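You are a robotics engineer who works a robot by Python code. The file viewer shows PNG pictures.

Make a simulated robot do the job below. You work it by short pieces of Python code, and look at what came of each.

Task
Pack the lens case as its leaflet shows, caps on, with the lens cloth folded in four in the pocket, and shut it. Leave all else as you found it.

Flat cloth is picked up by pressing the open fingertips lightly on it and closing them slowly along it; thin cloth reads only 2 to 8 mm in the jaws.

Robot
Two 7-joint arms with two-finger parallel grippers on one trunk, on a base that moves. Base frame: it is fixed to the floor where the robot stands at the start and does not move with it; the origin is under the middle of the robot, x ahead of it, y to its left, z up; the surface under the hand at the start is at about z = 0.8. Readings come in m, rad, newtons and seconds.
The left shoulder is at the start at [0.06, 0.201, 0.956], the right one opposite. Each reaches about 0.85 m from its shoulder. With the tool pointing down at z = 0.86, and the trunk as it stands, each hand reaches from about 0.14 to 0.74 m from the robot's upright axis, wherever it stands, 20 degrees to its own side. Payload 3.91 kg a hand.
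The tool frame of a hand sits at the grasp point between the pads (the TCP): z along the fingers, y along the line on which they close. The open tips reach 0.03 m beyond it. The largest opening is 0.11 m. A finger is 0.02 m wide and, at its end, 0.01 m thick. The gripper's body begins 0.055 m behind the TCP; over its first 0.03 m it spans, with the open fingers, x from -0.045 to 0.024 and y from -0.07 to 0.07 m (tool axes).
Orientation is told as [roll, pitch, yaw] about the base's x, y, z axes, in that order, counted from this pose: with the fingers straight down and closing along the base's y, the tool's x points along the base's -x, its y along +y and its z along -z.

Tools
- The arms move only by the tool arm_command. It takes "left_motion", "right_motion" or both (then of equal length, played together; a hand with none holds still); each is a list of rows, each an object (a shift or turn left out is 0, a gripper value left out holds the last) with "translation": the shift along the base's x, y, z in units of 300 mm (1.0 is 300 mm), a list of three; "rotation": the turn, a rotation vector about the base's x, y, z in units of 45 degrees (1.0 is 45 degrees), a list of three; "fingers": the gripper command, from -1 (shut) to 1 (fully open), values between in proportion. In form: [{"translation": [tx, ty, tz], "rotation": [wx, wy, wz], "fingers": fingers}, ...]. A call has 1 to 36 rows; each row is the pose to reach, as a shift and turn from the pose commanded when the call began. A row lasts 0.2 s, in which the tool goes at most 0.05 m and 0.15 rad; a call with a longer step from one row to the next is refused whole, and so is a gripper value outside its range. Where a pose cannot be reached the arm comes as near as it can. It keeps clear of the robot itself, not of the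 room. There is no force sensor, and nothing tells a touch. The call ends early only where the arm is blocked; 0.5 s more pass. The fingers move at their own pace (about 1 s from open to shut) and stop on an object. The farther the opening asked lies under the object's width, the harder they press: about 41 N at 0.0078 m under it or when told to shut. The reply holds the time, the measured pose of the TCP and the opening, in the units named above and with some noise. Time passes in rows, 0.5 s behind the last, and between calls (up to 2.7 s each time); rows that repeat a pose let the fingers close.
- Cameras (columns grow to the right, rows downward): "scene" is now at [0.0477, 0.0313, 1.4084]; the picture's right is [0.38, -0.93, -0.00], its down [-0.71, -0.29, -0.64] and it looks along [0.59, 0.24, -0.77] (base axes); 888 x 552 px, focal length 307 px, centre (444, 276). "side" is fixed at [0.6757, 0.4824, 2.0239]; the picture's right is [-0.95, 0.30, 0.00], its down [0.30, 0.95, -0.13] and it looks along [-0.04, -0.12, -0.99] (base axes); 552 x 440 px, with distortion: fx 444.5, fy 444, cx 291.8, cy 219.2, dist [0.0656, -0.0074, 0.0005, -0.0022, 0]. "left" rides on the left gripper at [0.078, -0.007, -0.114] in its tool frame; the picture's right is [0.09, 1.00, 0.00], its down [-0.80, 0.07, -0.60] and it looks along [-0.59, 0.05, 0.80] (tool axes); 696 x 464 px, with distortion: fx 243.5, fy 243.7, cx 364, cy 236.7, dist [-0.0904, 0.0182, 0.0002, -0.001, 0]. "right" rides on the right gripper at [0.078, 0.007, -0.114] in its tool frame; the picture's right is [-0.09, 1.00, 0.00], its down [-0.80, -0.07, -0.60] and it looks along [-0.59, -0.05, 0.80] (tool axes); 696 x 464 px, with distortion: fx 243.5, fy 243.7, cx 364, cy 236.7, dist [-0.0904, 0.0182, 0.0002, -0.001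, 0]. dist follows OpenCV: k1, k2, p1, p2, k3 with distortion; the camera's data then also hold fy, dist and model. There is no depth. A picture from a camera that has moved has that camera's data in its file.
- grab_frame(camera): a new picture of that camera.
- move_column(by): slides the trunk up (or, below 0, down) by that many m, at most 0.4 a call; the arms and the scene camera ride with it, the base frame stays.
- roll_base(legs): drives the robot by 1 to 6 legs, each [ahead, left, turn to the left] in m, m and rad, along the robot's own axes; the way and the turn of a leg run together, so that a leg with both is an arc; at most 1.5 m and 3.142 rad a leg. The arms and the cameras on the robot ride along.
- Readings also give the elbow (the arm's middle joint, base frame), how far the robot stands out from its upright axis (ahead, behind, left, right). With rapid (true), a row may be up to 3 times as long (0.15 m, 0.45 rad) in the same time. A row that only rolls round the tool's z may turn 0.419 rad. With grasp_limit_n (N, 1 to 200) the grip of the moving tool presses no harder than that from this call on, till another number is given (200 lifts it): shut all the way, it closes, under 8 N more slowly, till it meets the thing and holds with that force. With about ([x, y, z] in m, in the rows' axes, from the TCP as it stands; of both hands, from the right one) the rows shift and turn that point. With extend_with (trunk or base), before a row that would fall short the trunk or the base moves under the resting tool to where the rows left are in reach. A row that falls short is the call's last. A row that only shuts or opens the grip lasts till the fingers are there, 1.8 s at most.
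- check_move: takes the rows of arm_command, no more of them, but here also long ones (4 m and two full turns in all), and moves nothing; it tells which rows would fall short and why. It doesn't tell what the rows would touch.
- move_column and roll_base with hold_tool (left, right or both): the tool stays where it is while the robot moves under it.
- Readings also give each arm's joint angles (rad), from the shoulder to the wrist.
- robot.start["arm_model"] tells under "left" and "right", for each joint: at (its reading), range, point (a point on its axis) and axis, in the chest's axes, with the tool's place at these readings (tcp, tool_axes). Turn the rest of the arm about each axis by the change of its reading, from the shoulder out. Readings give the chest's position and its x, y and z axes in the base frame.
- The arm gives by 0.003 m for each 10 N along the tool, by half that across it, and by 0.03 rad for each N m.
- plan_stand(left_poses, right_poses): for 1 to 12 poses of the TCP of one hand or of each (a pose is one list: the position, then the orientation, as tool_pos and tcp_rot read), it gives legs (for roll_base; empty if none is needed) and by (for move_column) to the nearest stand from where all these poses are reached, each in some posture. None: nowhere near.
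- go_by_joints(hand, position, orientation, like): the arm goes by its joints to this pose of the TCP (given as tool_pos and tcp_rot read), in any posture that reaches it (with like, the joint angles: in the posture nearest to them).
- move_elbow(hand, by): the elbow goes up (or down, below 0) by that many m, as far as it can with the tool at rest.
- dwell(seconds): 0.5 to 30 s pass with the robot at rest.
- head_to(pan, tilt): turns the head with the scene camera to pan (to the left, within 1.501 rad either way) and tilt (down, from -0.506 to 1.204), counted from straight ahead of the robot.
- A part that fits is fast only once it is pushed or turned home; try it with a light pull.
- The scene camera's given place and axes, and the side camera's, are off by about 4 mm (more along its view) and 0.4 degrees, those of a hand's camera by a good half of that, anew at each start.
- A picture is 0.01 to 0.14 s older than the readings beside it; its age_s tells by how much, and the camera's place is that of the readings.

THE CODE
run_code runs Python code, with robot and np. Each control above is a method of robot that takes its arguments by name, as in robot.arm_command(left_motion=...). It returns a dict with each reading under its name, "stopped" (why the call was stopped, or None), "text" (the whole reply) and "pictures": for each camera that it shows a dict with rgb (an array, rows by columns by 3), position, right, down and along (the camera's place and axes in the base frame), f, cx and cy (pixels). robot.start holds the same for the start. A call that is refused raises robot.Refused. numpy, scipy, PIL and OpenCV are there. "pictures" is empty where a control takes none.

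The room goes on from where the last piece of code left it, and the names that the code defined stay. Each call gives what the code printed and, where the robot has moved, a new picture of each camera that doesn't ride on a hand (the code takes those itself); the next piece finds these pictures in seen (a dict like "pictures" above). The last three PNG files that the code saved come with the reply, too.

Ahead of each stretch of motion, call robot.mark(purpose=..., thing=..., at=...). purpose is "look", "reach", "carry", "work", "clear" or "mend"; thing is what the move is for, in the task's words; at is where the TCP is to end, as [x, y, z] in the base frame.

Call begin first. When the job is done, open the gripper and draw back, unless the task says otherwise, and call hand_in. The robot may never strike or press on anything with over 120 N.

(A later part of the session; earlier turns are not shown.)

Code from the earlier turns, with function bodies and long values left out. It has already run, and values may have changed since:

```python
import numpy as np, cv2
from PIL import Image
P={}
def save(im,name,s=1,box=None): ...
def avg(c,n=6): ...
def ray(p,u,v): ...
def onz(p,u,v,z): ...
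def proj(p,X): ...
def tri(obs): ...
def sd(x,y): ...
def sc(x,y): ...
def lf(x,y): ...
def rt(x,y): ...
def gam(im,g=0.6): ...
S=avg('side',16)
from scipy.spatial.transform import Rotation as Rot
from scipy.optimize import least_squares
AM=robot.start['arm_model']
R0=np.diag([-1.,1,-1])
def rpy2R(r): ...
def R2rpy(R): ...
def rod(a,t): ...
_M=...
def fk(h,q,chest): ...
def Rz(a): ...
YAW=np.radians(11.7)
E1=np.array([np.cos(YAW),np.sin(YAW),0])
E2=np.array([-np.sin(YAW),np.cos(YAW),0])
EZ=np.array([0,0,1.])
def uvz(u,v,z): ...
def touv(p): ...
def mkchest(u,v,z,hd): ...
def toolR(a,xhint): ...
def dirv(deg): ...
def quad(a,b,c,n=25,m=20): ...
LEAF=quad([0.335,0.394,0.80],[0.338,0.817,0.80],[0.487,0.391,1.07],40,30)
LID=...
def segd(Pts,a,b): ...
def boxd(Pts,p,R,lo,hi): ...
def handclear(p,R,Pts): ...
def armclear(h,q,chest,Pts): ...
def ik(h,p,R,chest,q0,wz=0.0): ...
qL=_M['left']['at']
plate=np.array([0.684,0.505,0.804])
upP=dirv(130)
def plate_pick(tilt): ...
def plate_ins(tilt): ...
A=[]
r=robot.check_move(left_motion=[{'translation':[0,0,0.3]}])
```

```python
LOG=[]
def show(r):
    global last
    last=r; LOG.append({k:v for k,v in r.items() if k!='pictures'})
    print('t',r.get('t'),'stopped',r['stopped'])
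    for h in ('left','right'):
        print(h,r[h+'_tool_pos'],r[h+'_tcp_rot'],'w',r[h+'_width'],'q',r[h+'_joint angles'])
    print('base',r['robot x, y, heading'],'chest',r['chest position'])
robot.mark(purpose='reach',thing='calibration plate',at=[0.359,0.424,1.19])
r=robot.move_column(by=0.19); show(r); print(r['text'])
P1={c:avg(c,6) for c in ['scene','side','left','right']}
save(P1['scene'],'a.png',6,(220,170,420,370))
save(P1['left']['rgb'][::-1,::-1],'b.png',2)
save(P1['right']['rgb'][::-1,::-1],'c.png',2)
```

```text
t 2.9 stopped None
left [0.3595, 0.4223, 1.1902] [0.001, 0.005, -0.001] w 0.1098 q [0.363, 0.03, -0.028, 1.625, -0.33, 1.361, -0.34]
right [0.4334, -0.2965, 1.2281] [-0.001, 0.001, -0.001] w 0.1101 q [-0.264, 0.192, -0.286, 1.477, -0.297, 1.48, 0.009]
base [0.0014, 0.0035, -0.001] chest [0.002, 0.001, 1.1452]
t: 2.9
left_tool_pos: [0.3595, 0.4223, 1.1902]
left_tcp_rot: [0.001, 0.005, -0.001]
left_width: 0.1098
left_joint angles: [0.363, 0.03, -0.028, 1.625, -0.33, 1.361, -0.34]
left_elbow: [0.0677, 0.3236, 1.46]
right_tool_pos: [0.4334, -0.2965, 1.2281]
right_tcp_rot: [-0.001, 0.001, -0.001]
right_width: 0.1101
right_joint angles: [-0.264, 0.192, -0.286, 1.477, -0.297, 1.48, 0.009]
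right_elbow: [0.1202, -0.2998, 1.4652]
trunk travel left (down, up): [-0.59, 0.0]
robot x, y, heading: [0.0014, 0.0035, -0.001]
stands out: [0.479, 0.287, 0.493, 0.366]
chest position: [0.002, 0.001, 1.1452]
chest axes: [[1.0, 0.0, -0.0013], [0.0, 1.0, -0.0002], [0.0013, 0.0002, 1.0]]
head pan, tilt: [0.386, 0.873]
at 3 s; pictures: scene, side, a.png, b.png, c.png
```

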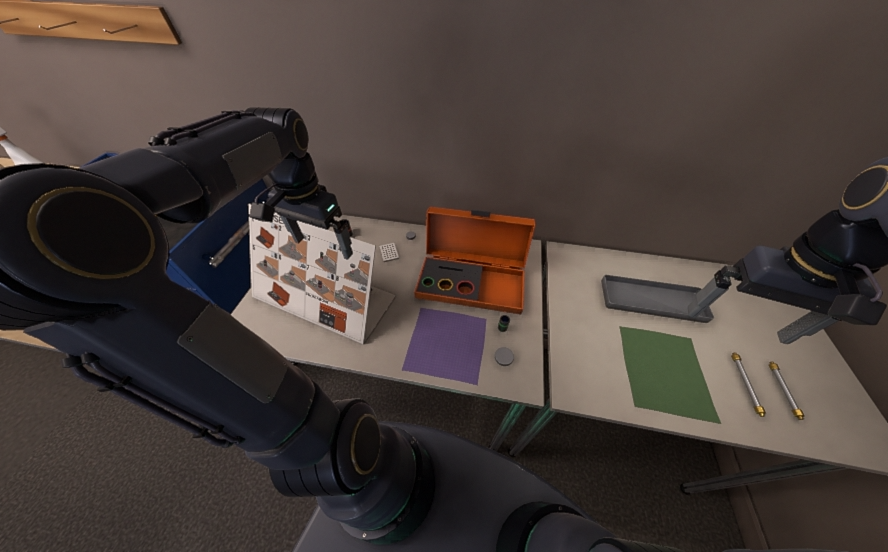

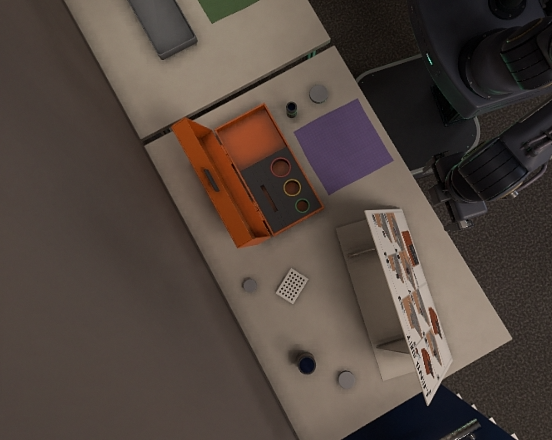

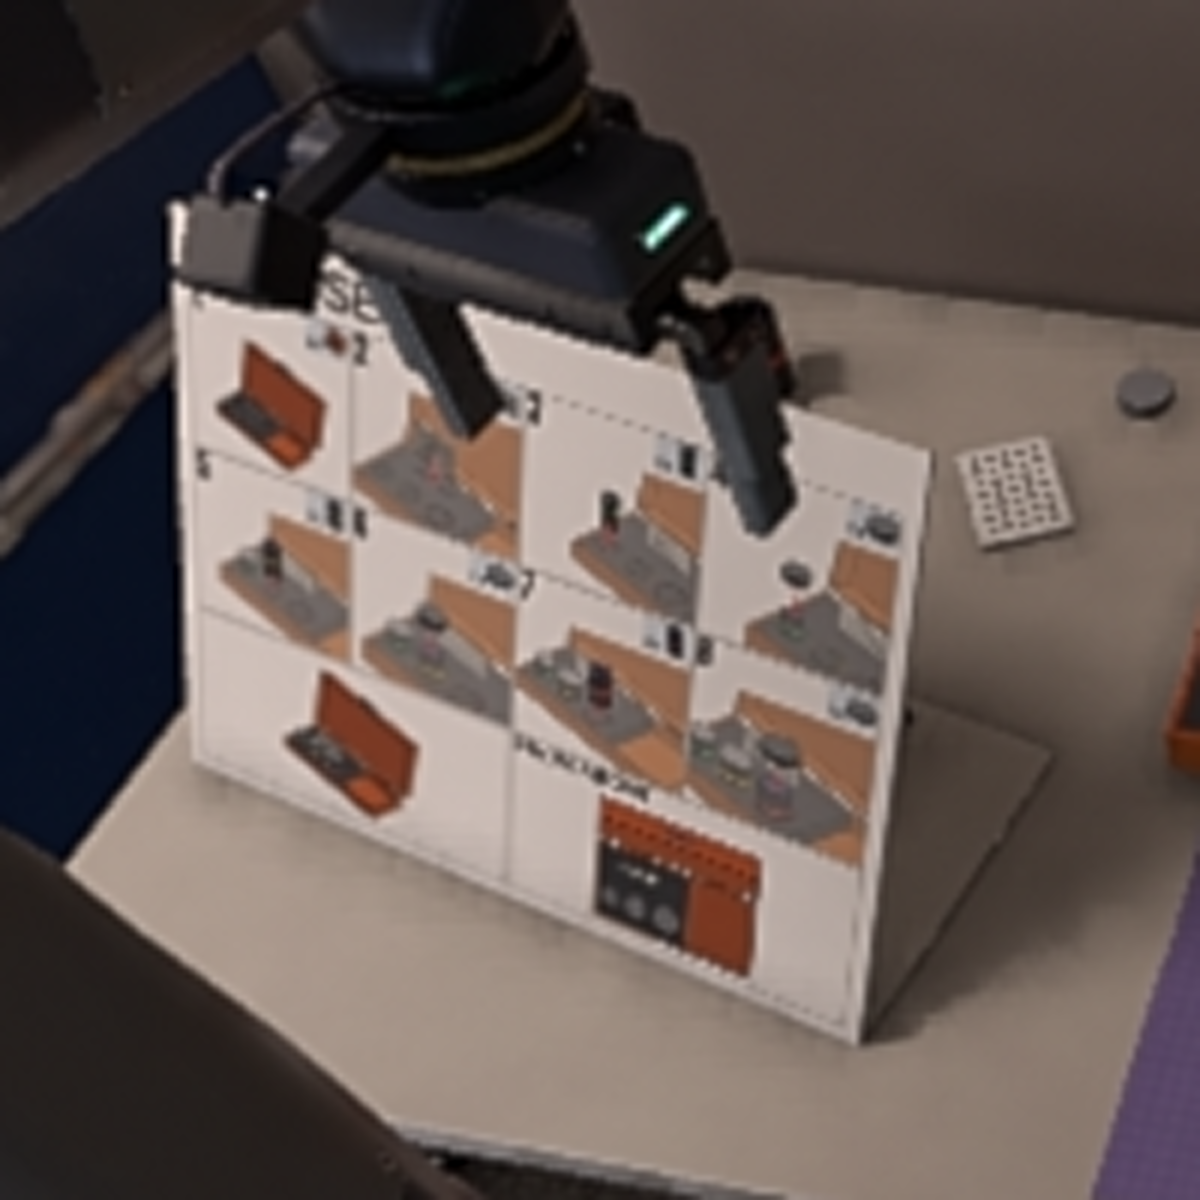

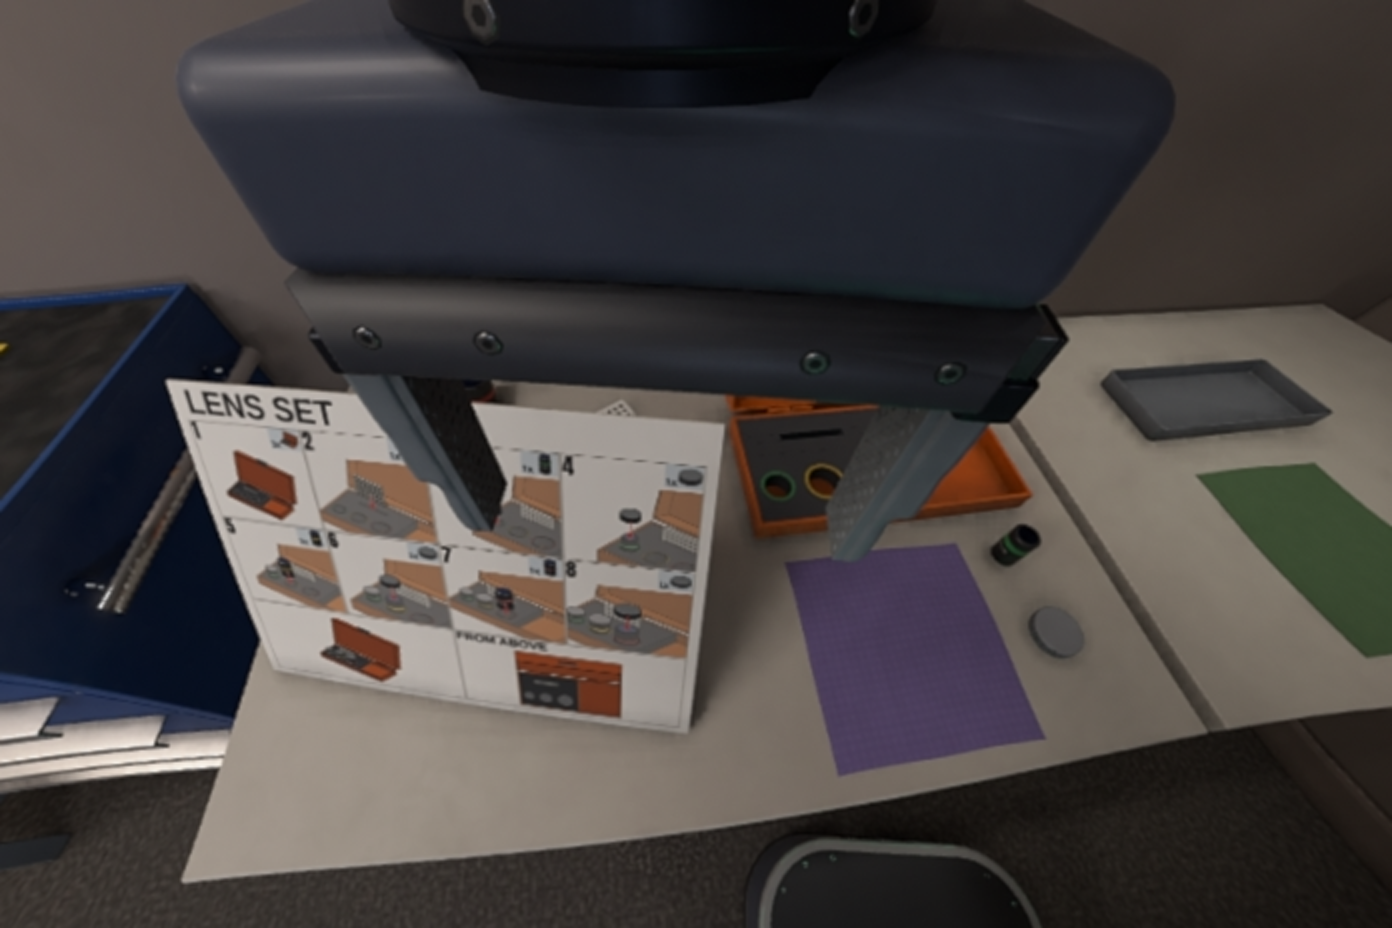

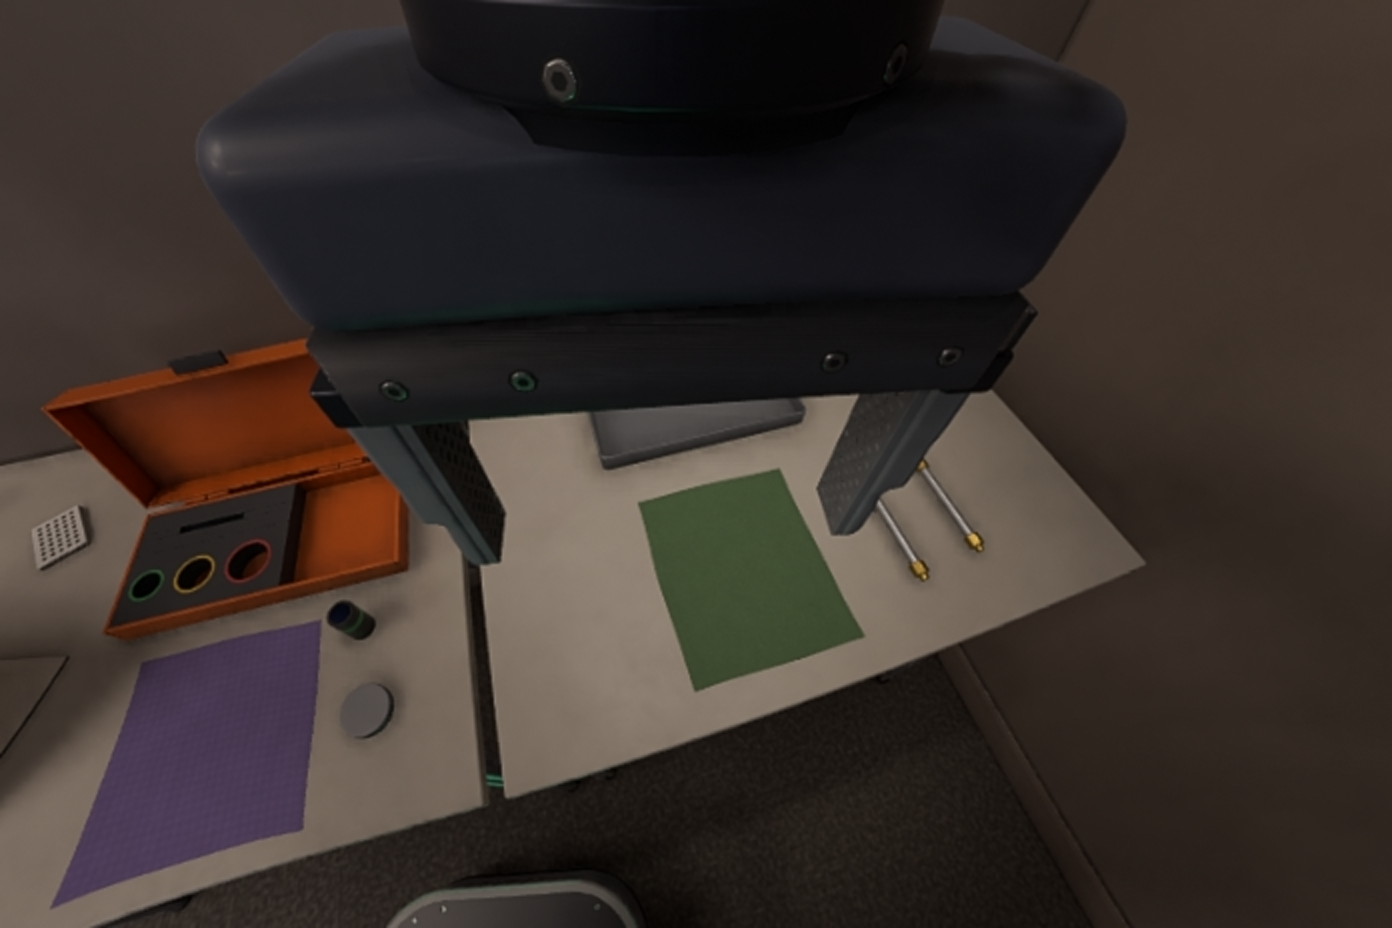

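```python
th=0.12; D=np.array([0.166,0.247,0]); leg=Rz(-th/2)@D/np.sinc(th/2/np.pi)
robot.mark(purpose='reach',thing='calibration plate',at=list(D+Rz(th)@np.array([0.359,0.423,1.19])))
r=robot.roll_base(legs=[[float(leg[0]),float(leg[1]),th]]); show(r); print(r['chest axes'],r['stands out'])
P2={c:avg(c,6) for c in ['scene','side','left','right']}
save(P2['scene'],'a.png',3,(150,130,650,450))
save(P2['left']['rgb'][::-1,::-1],'b.png',2)
save(P2['right']['rgb'][::-1,::-1],'c.png',2)
```

```text
t 5.0 stopped None
left [0.4743, 0.7052, 1.1918] [0.001, 0.001, 0.116] w 0.1098 q [0.363, 0.028, -0.026, 1.627, -0.33, 1.363, -0.342]
right [0.6331, -0.0009, 1.229] [0.0, 0.002, 0.117] w 0.1101 q [-0.264, 0.188, -0.286, 1.478, -0.298, 1.482, 0.01]
base [0.1659, 0.2429, 0.119] chest [0.169, 0.2444, 1.1448]
[[0.9931, 0.117, -0.0009], [-0.117, 0.9931, 0.0005], [0.0009, -0.0004, 1.0]] [0.478, 0.287, 0.492, 0.367]
at 5 s; pictures: scene, side, a.png, b.png, c.png
```

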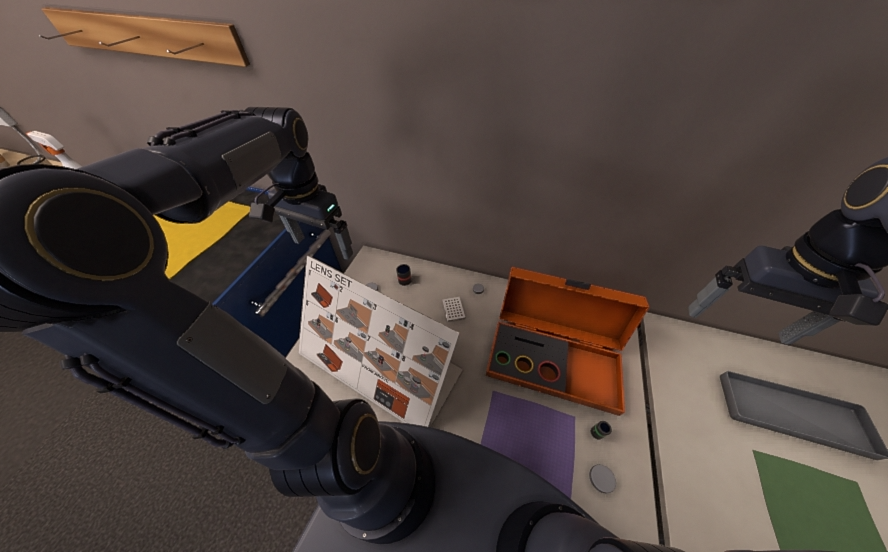

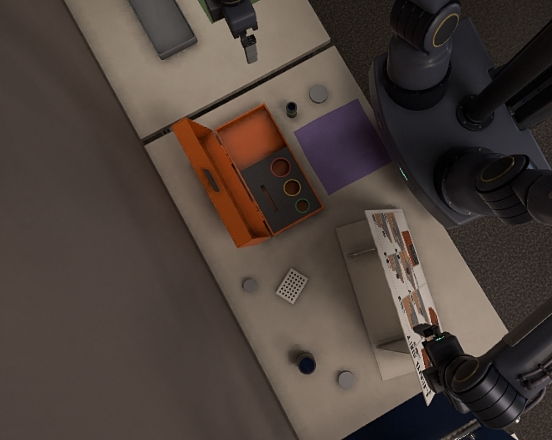

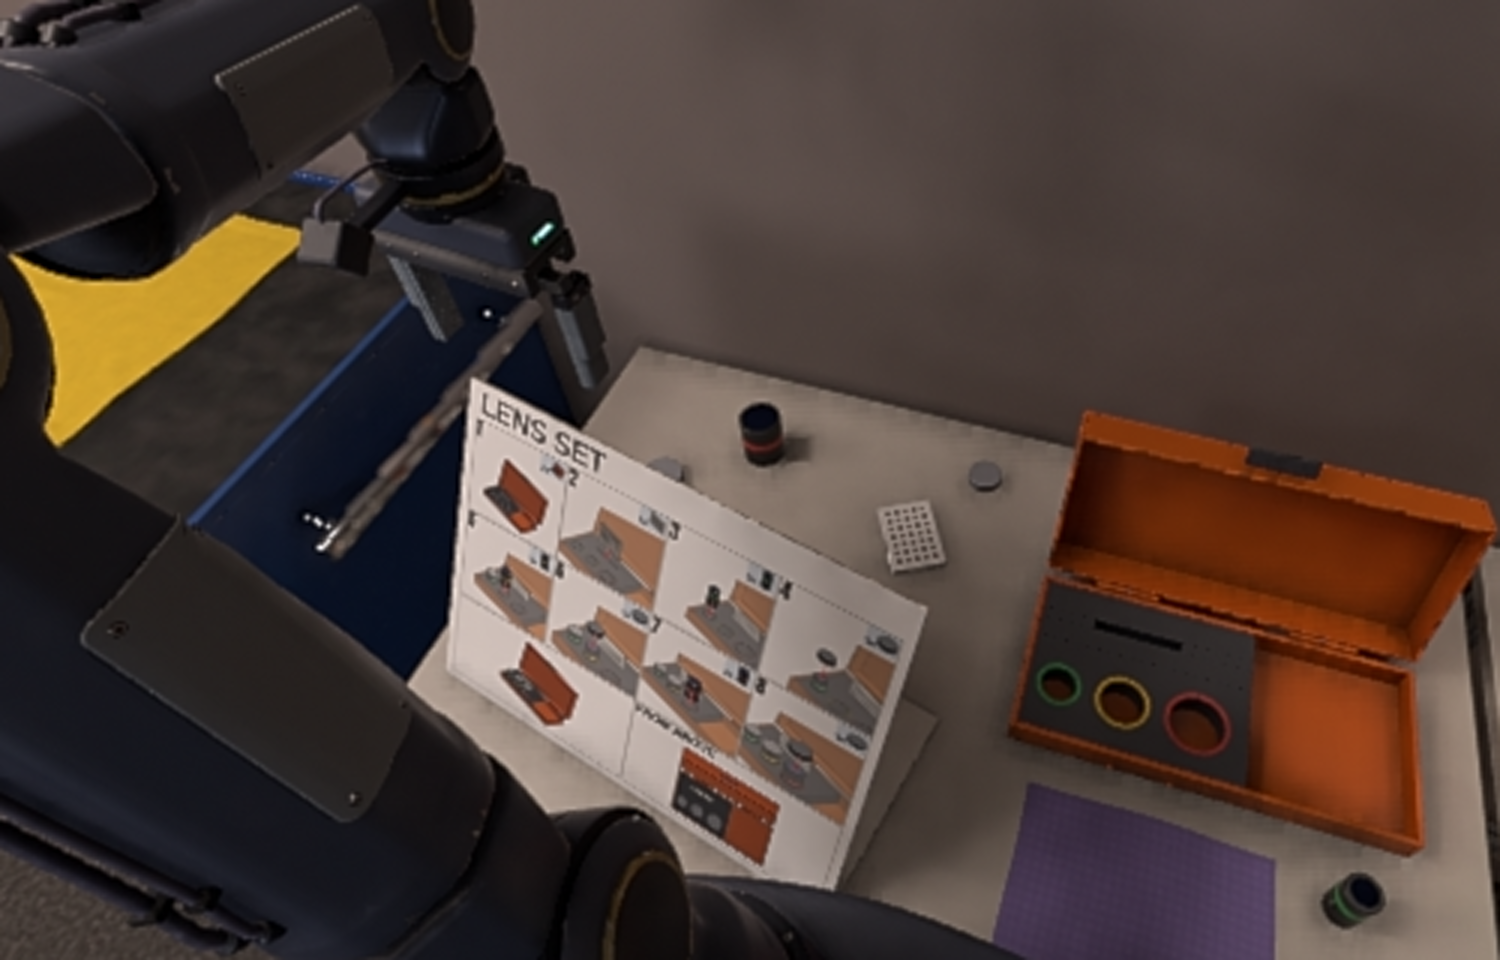

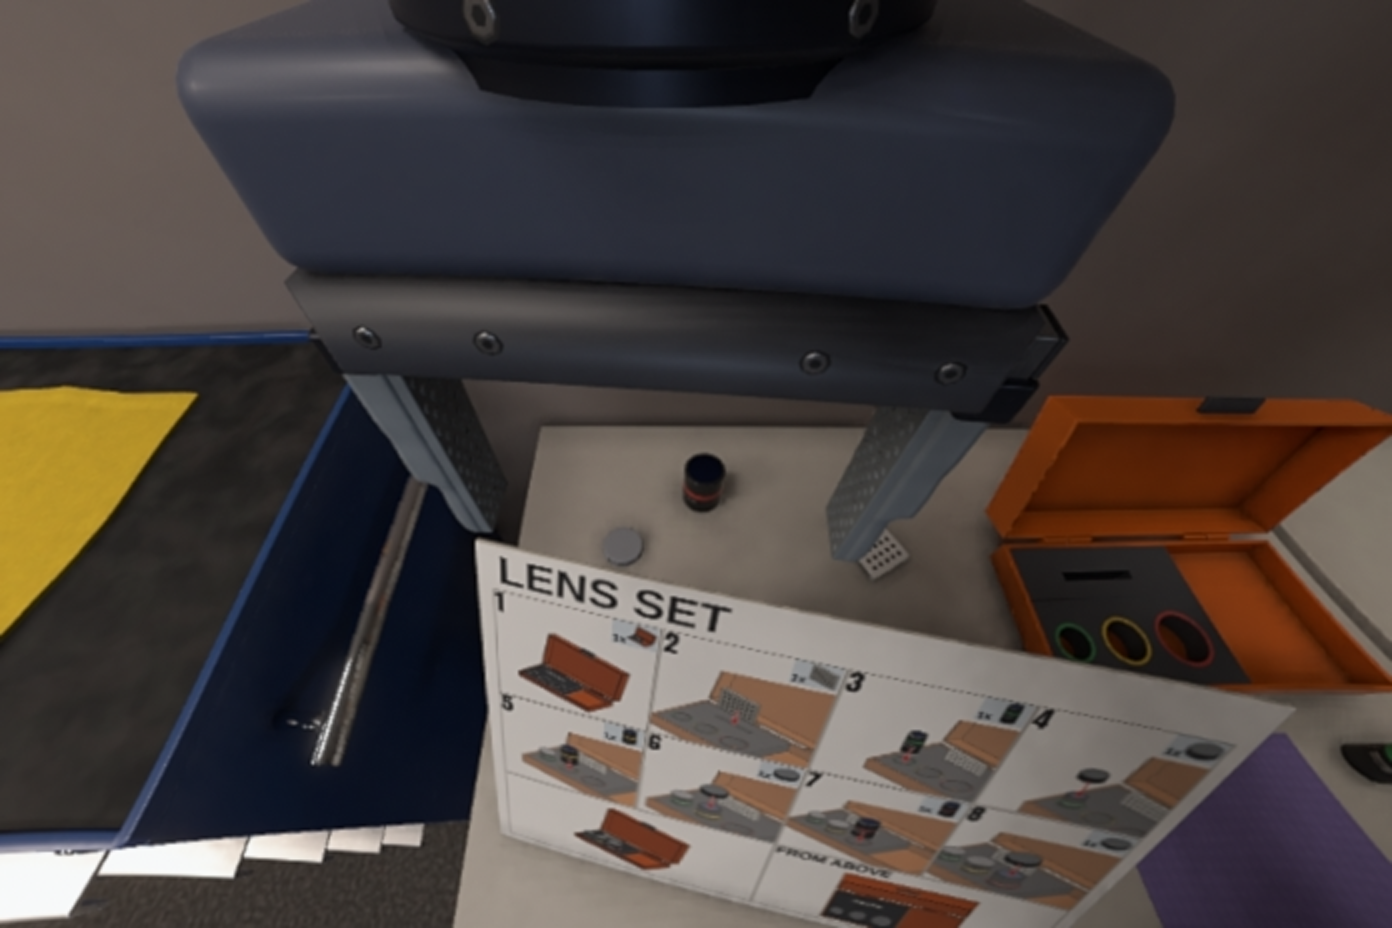

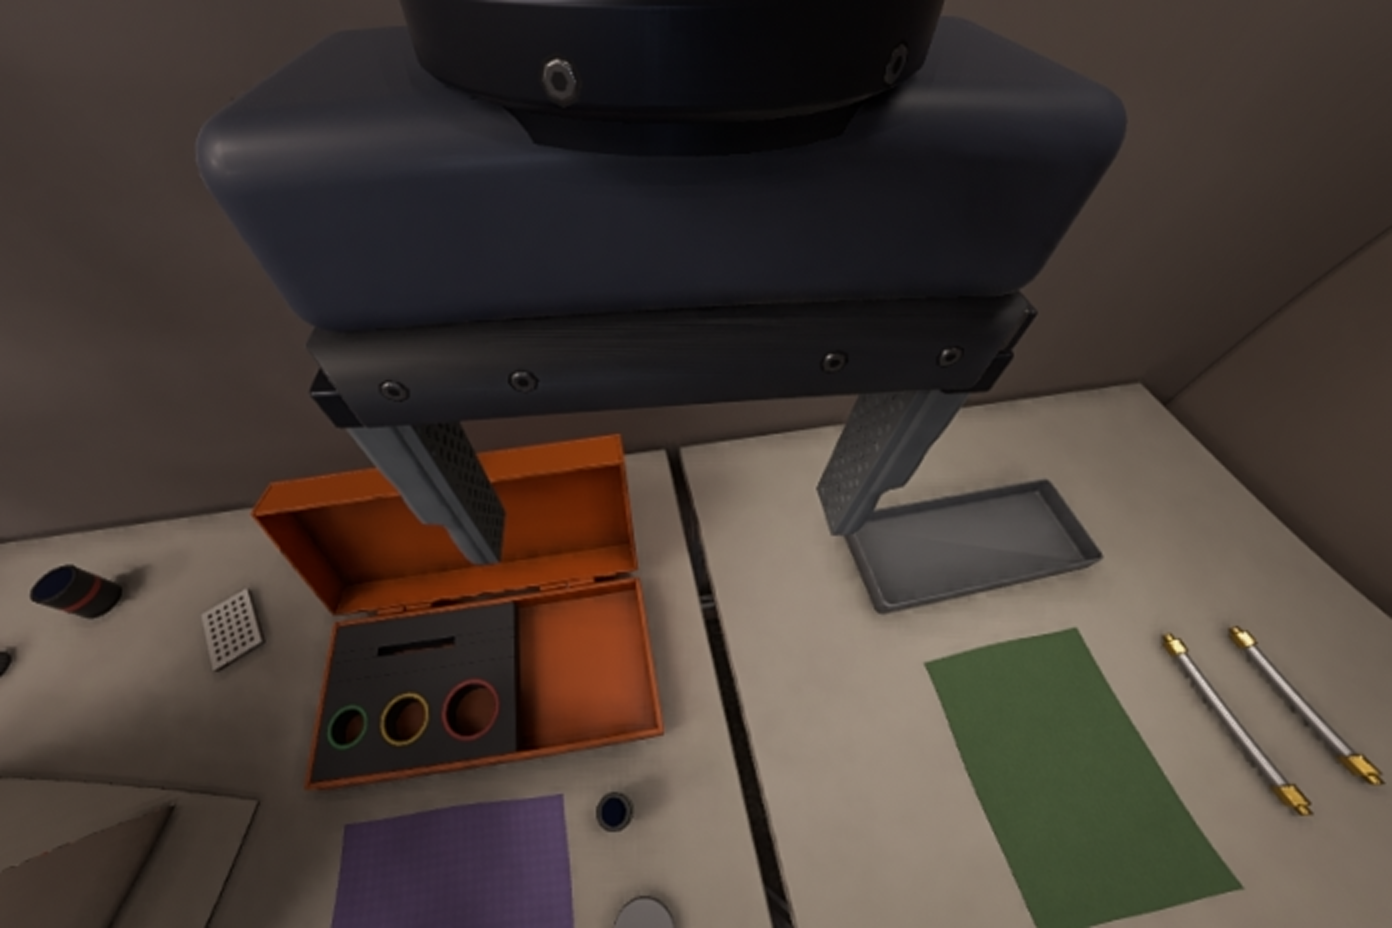

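```python
def camR(p): 
    M=np.stack([p['right'],p['down'],p['along']],1); U,_,Vt=np.linalg.svd(M); return U@Vt
rd=[robot.start,LOG[0],LOG[1]]
MNT={}
for h in ('left','right'):
    Rs=[];ts=[]
    for PP,r in zip([P,P1,P2],rd):
        Rt=rpy2R(r[h+'_tcp_rot']); t=np.array(r[h+'_tool_pos'])
        Rs.append(Rt.T@camR(PP[h])); ts.append(Rt.T@(PP[h]['position']-t))
        print(h,PP[h]['position'],ts[-1],Rot.from_matrix(Rs[-1]).as_rotvec(),Rot.from_matrix(camR(PP[h])).as_rotvec())
    MNT[h]=(np.array([0.078,-0.007 if h=='left' else 0.007,-0.114]),Rot.from_matrix(Rs).mean().as_matrix())
    print(MNT[h][1])
print(robot.start['text'][:1500])
def toolcam(h):
    t,R=MNT[h]; p=dict(P[h]); p.update(position=t,right=R[:,0],down=R[:,1],along=R[:,2]); return p
def over(p,pts,s,box,name,g=0.6,lines=None):
    im=cv2.resize(gam(p,g)[box[1]:box[3],box[0]:box[2]],None,fx=s,fy=s,interpolation=cv2.INTER_CUBIC)
    if pts is not None and len(pts):
      for u,v in proj(p,pts):
        cv2.circle(im,(int(round((u-box[0]+.5)*s-.5)),int(round((v-box[1]+.5)*s-.5))),2,(0,255,255),-1)
    if name: Image.fromarray(im).save(name)
    return im
fp=[[x,y,z] for x in(-.01,.01) for y in (-.055,.055,-.065,.065) for z in (.03,0)]
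for h,n in (('left','a.png'),('right','b.png')):
    p=toolcam(h); p['rgb']=P1[h]['rgb']; over(p,fp,5,(210,160,520,290),n)
```

```text
left [0.2804 0.4173 1.116 ] [ 0.0786 -0.0063 -0.1155] [-0.5153 -0.4759  1.4251] [1.7794 1.9458 0.6406]
left [0.2789 0.4165 1.3056] [ 0.0812 -0.0058 -0.115 ] [-0.5147 -0.4737  1.4259] [1.7825 1.9484 0.6387]
left [0.3968 0.6897 1.3062] [ 0.0789 -0.0063 -0.1143] [-0.5134 -0.471   1.4279] [1.6791 2.0625 0.6787]
[[ 0.0891 -0.7995 -0.594 ]
 [ 0.996   0.0727  0.0515]
 [ 0.0021 -0.5962  0.8028]]
right [ 0.3556 -0.2899  1.1534] [ 0.0777  0.0073 -0.1137] [-0.4818 -0.5252  1.5961] [1.9268 1.7648 0.5792]
right [ 0.3557 -0.2887  1.342 ] [ 0.0778  0.0076 -0.1138] [-0.4823 -0.5249  1.5967] [1.9276 1.7642 0.5799]
right [ 0.5539 -0.0026  1.3429] [ 0.0791  0.0076 -0.1137] [-0.4828 -0.5269  1.5982] [1.8344 1.8854 0.6207]
[[-0.0878 -0.801  -0.5922]
 [ 0.9961 -0.071  -0.0517]
 [-0.0007 -0.5944  0.8041]]
t: 0.0
left_tool_pos: [0.3587, 0.4236, 1.0003]
left_tcp_rot: [0.001, 0.003, -0.001]
left_width: 0.1098
left_joint angles: [0.335, 0.03, -0.056, 1.625, -0.328, 1.36, -0.342]
left_elbow: [0.0701, 0.3215, 1.2729]
right_tool_pos: [0.4332, -0.2974, 1.0396]
right_tcp_rot: [-0.001, 0.001, -0.001]
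right_width: 0.1101
right_joint angles: [-0.265, 0.19, -0.288, 1.477, -0.297, 1.478, 0.009]
right_elbow: [0.123, -0.2969, 1.276]
trunk travel left (down, up): [-0.4, 0.19]
robot x, y, heading: [0.0014, 0.0035, -0.001]
stands out: [0.479, 0.287, 0.493, 0.366]
chest position: [0.0006, 0.0003, 0.9564]
chest axes: [[1.0, 0.0, -0.0013], [0.0, 1.0, -0.0002], [0.0013, 0.0002, 1.0]]
head pan, tilt: [0.386, 0.873]
at 5 s; pictures: a.png, b.png
```

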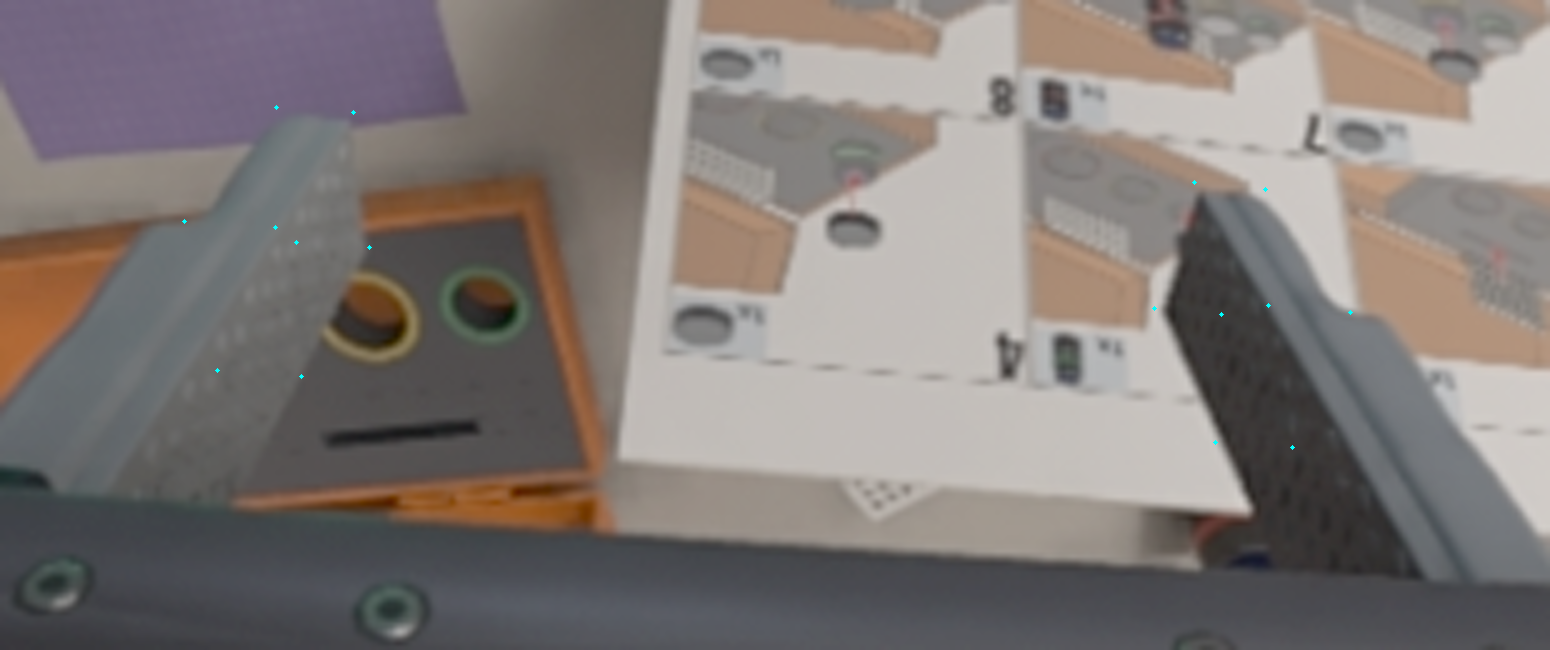

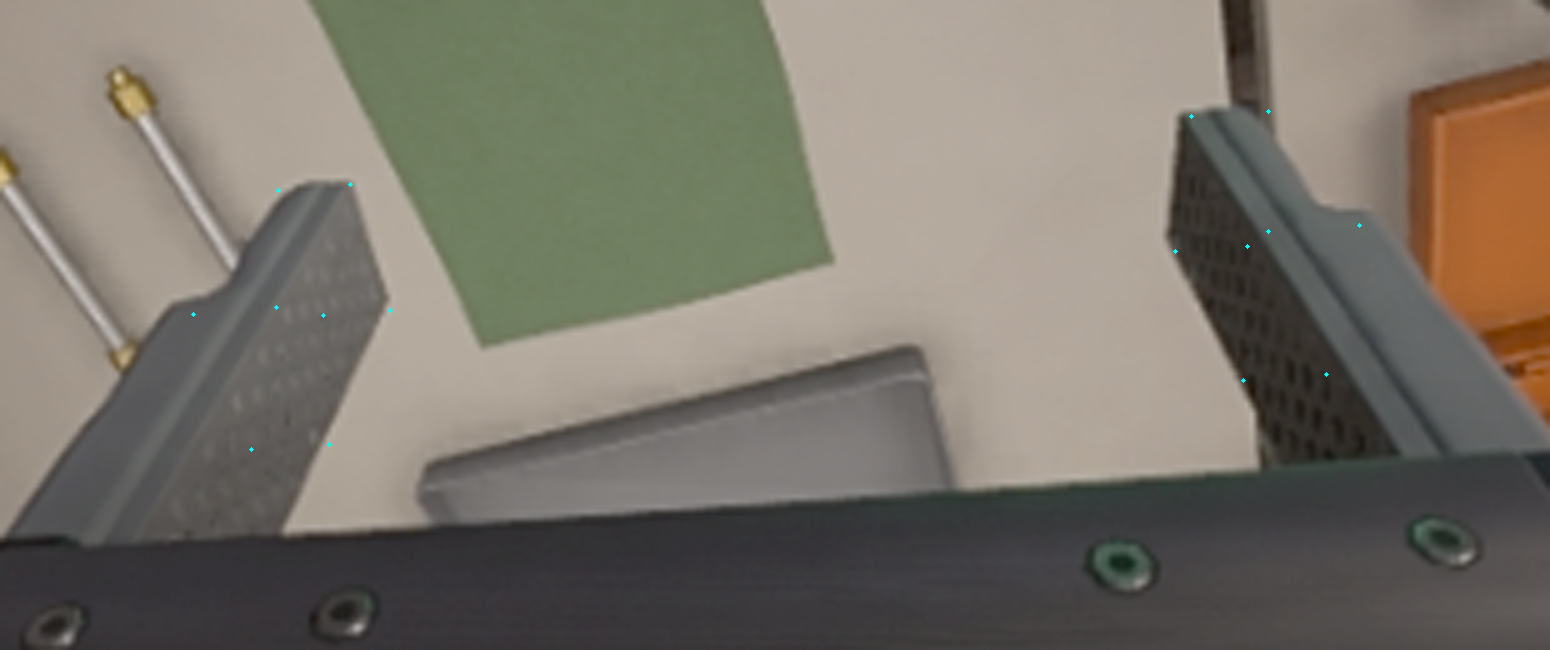

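```python
from scipy.interpolate import PchipInterpolator, CubicSpline
def tool_from_cam(h,p):
    t,Rm=MNT[h]; R=camR(p)@Rm.T; return np.array(p['position'])-R@t,R
def measure(h):
    return tool_from_cam(h,robot.grab_frame(camera=h)['pictures'][h])
CMD={}
def sync(h): CMD[h]=measure(h)
def rv(R): return Rot.from_matrix(R).as_rotvec()
def ex(w): return Rot.from_rotvec(w).as_matrix()
def mkpath(start,wps,vmax=0.042,wmax=0.13,blend=0.25,nmin=2):
    """smooth path through waypoints [(p,R)], corners rounded, eased at both ends"""
    W=[start]+[(np.array(p,float),(R if R is not None else None)) for p,R in wps]
    for i in range(1,len(W)):
        if W[i][1] is None: W[i]=(W[i][0],W[i-1][1])
    L=[max(np.linalg.norm(W[i+1][0]-W[i][0])/vmax,np.linalg.norm(rv(W[i+1][1]@W[i][1].T))/wmax,1e-3) for i in range(len(W)-1)]
    S=np.r_[0,np.cumsum(L)]
    def lin(s):
        s=min(max(s,0),S[-1]); i=min(np.searchsorted(S,s,side='right')-1,len(L)-1); f=(s-S[i])/L[i]
        return W[i][0]+(W[i+1][0]-W[i][0])*f, ex(rv(W[i+1][1]@W[i][1].T)*f)@W[i][1]
    def at(s):
        for i in range(1,len(W)-1):
            b=min(blend*min(L[i-1],L[i])*2,0.5*min(L[i-1],L[i]),2.0)
            if abs(s-S[i])<b:
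                f=(s-S[i]+b)/(2*b); p0,Ra=lin(S[i]-b); p2,Rb=lin(S[i]+b); p1,R1=W[i]
                return (1-f)**2*p0+2*f*(1-f)*p1+f*f*p2, ex((1-f)**2*rv(Ra@R1.T)+f*f*rv(Rb@R1.T))@R1
        return lin(s)
    n=max(nmin,int(np.ceil(S[-1]+1.2)))
    w=np.ones(n); 
    if n>=3: w[0]=0.5; w[-1]=0.35
    if n>=6: w[-2]=0.8
    while S[-1]/w.sum()>1.08: w=np.insert(w,1,1.0)
    return [at(s) for s in np.cumsum(w)/w.sum()*S[-1]]
def torows(h,path,fing=None,start=None):
    p0,Rs=start or CMD[h]; rows=[]; prev=np.zeros(3)
    for i,(p,R) in enumerate(path):
        w=rv(R@Rs.T); n=np.linalg.norm(w)
        if n>2.0:
            w2=w-2*np.pi*w/n
            if np.linalg.norm(w2-prev)<np.linalg.norm(w-prev): w=w2
        prev=w
        row={'translation':[float(x) for x in (p-p0)/0.3],'rotation':[float(x) for x in w/(np.pi/4)]}
        f=fing[i] if isinstance(fing,(list,np.ndarray)) else fing
        if f is not None: row['fingers']=float(np.clip(f,-1,1))
        rows.append(row)
    return rows
def fw(w): return w/0.11*2-1
def chest_now(): return (np.array(last['chest position']),np.array(last['chest axes']).T)
def simpath(h,path,q0=None,obs=None,verbose=True,wz=0.1):
    q=np.array(last[h+'_joint angles']) if q0 is None else q0; ch=chest_now(); out=[]
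    for i,(p,R) in enumerate(path):
        q,e,er=ik(h,p,R,ch,q,wz*0.1)
        c=armclear(h,q,ch,LEAF); l=armclear(h,q,ch,LID).min()
        out.append(q)
        if verbose: print(i,np.round(p,3),np.round(q,2),'e %.3f'%e,'leaf',np.round(c,3),'lid %.3f'%l)
    return out
def run(h,path,fing=None,quiet=False,**kw):
    r=robot.arm_command(**{h+'_motion':torows(h,path,fing)},**kw)
    global last
    last=r; LOG.append({k:v for k,v in r.items() if k!='pictures'})
    CMD[h]=(np.array(path[-1][0]),path[-1][1])
    m=measure(h)
    if not quiet:
        print('t',r['t'],'stopped',r['stopped'],'w',r[h+'_width'],'q',r[h+'_joint angles'],'chest z',r['chest position'][2])
        print('  cmd',CMD[h][0],'meas-cmd mm',np.round((m[0]-CMD[h][0])*1000,1),'read-cmd',np.round((np.array(r[h+'_tool_pos'])-CMD[h][0])*1000,1),'rot',np.round(rv(m[1]@CMD[h][1].T),3),'leaf',np.round(armclear(h,np.array(r[h+'_joint angles']),chest_now(),LEAF),3))
        ex_=[l for l in r['text'].split('\n') if ':' not in l or not l.split(':')[0] in r]
        if ex_: print(ex_)
    return r
def chk(h,path): 
    t=robot.check_move(**{h+'_motion':torows(h,path)})['text']; print(t); return t
sync('left'); sync('right'); print(CMD)
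def fl(PP,x,y): return (PP,695-((x+.5)/2-.5),463-((y+.5)/2-.5))
def s3(x,y): return (P2['scene'],150+(x+.5)/3-.5,130+(y+.5)/3-.5)
for k,o in {'a':[sd(646,911),s3(945,561),fl(P2['right'],263,639),fl(P1['right'],89,541)],
 'b':[sd(715,957),s3(894,570),fl(P2['right'],215,669),fl(P1['right'],39,569)],
 'c':[sd(653,1057),s3(878,508),fl(P2['right'],202,614),fl(P1['right'],31,533)],
 'd':[sd(583,1012),s3(929,501),fl(P2['right'],247,589),fl(P1['right'],78,505)],
 'leafTL':[sd(1192,1463),s3(472,379),fl(P2['left'],476,539),fl(P1['left'],166,379)],
 'leafTR':[sd(938,683),s3(927,607),fl(P2['left'],1295,707),fl(P1['left'],726,423)],
 'redtop':[sd(708,1300),s3(760,416),fl(P2['left'],705,468),fl(P2['right'],55,583)],
 'capM':[sd(865,1360),fl(P2['left'],622,544)],
 'capS':[sd(478,980),s3(985,473)],
 }.items(): print(k,*tri(o))
pg,Rg=plate_pick(22)
pre=pg+np.array([0.0,0,0.075])
path=mkpath(CMD['left'],[([0.65,0.57,1.14],ex(rv(Rg@CMD['left'][1].T)*0.55)@CMD['left'][1]),(pre,Rg)])
simpath('left',path); chk('left',path)
```

```text
{'left': (array([0.4731, 0.7058, 1.1919]), array([[-0.9934, -0.1149, -0.0037],
       [-0.1149,  0.9934,  0.0017],
       [ 0.0035,  0.0021, -1.    ]])), 'right': (array([ 0.6321, -0.0006,  1.2288]), array([[-0.9933, -0.1153, -0.001 ],
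       [-0.1153,  0.9933, -0.0001],
       [ 0.001 , -0.    , -1.    ]]))}
a [0.6762 0.4617 0.802 ] [array([-1.8,  1.3]), array([1. , 2.9]), array([ 1.7, -0.2]), array([1.5, 0.6])]
b [0.6403 0.5037 0.8024] [array([-1.9,  0.7]), array([0.1, 3. ]), array([1.9, 0.1]), array([1.1, 1. ])]
c [0.699  0.5552 0.802 ] [array([-1.3,  0.7]), array([-0.1,  2.9]), array([ 1.6, -0.2]), array([0.6, 1.8])]
d [0.7348 0.5122 0.8032] [array([-1.2,  0.5]), array([0.2, 2.2]), array([1.3, 0.7]), array([0.8, 0.4])]
leafTL [0.4911 0.8109 1.0694] [array([-0.8,  0.1]), array([-2.3,  1.1]), array([-1.7,  0.1]), array([-1.1,  1.8])]
leafTR [0.4843 0.3962 1.067 ] [array([-0.1,  1. ]), array([0.8, 2.9]), array([-2.7,  0.9]), array([2. , 2.1])]
redtop [0.7099 0.705  0.8586] [array([-1.6,  0.7]), array([-0.2,  2.2]), array([-0.6,  0.1]), array([3. , 0.9])]
capM [0.6205 0.7806 0.8136] [array([0.2, 0.6]), array([-0.7, -0.3])]
capS [0.7899 0.4727 0.8253] [array([0.6, 0.7]), array([0.8, 0. ])]
0 [0.489 0.694 1.187] [ 0.34  0.05 -0.01  1.63 -0.32  1.34 -0.35] e 0.000 leaf [0.219 0.267 0.087] lid 0.377
1 [0.52  0.67  1.178] [ 0.31  0.1   0.03  1.63 -0.31  1.29 -0.36] e 0.000 leaf [0.219 0.259 0.08 ] lid 0.341
2 [0.551 0.646 1.169] [ 0.27  0.16  0.07  1.61 -0.3   1.24 -0.38] e 0.000 leaf [0.219 0.252 0.085] lid 0.306
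3 [0.582 0.622 1.16 ] [ 0.24  0.23  0.1   1.59 -0.29  1.19 -0.4 ] e 0.000 leaf [0.219 0.246 0.095] lid 0.272
4 [0.611 0.6   1.148] [ 0.21  0.3   0.13  1.56 -0.29  1.14 -0.44] e 0.000 leaf [0.219 0.24  0.108] lid 0.240
5 [0.632 0.581 1.128] [ 0.21  0.36  0.15  1.56 -0.28  1.07 -0.49] e 0.000 leaf [0.219 0.226 0.117] lid 0.209
6 [0.647 0.567 1.101] [ 0.22  0.42  0.17  1.58 -0.28  0.98 -0.56] e 0.000 leaf [0.219 0.205 0.11 ] lid 0.182
7 [0.655 0.557 1.067] [ 0.24  0.48  0.19  1.61 -0.28  0.87 -0.63] e 0.000 leaf [0.219 0.176 0.082] lid 0.159
8 [0.658 0.549 1.028] [ 0.28  0.55  0.2   1.66 -0.29  0.76 -0.71] e 0.000 leaf [0.217 0.143 0.06 ] lid 0.147
9 [0.66  0.542 0.988] [ 0.32  0.63  0.22  1.68 -0.3   0.65 -0.79] e 0.000 leaf [0.209 0.112 0.055] lid 0.140
10 [0.663 0.535 0.949] [ 0.36  0.73  0.23  1.68 -0.33  0.55 -0.88] e 0.000 leaf [0.196 0.084 0.057] lid 0.132
11 [0.665 0.529 0.917] [ 0.39  0.81  0.24  1.68 -0.35  0.49 -0.94] e 0.000 leaf [0.183 0.065 0.077] lid 0.126
12 [0.666 0.526 0.903] [ 0.4   0.84  0.25  1.67 -0.35  0.46 -0.98] e 0.000 leaf [0.176 0.057 0.08 ] lid 0.123
every row is in reach
at 5 s; pictures: scene, side
```

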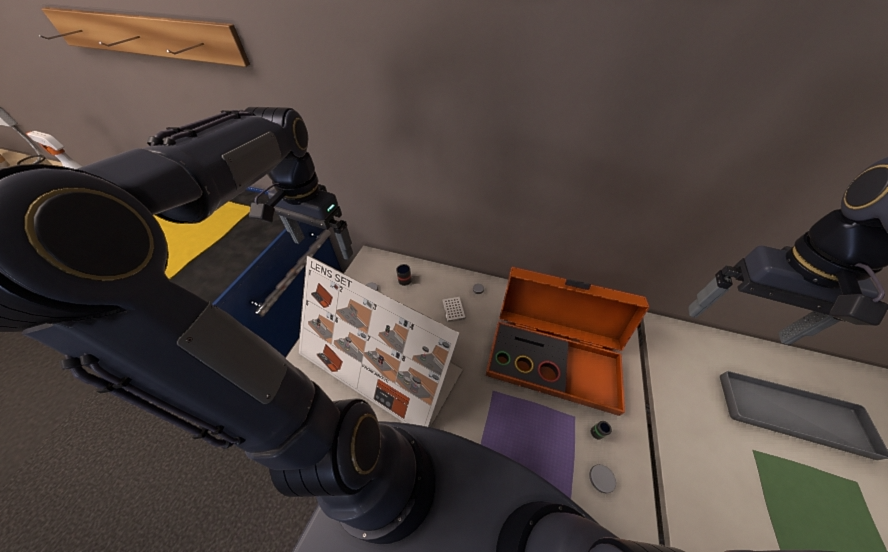

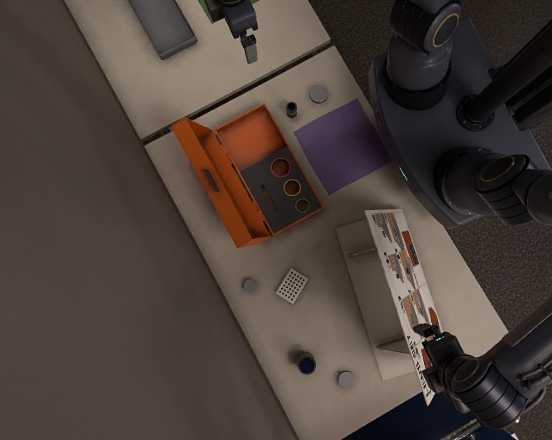

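```python
plate=np.array([0.686,0.507,0.804])
pg,Rg=plate_pick(22)
pre=pg+np.array([0.0,0,0.095])
path=mkpath(CMD['left'],[([0.66,0.57,1.14],ex(rv(Rg@CMD['left'][1].T)*0.55)@CMD['left'][1]),(pre,Rg)])
robot.mark(purpose='reach',thing='calibration plate',at=list(pg))
r=run('left',path)
L3=avg('left',6)
save(gam(L3,0.8)[::-1,::-1],'a.png',2)
```

```text
t 8.8 stopped None w 0.1098 q [0.401, 0.798, 0.262, 1.676, -0.333, 0.499, -0.979] chest z 1.1459
  cmd [0.6682 0.5282 0.9231] meas-cmd mm [-0.8  1.  -0.6] read-cmd [-1.4 -0.6 -0.1] rot [-0.003 -0.001  0.002] leaf [0.184 0.068 0.077]
at 9 s; pictures: scene, side, a.png
```

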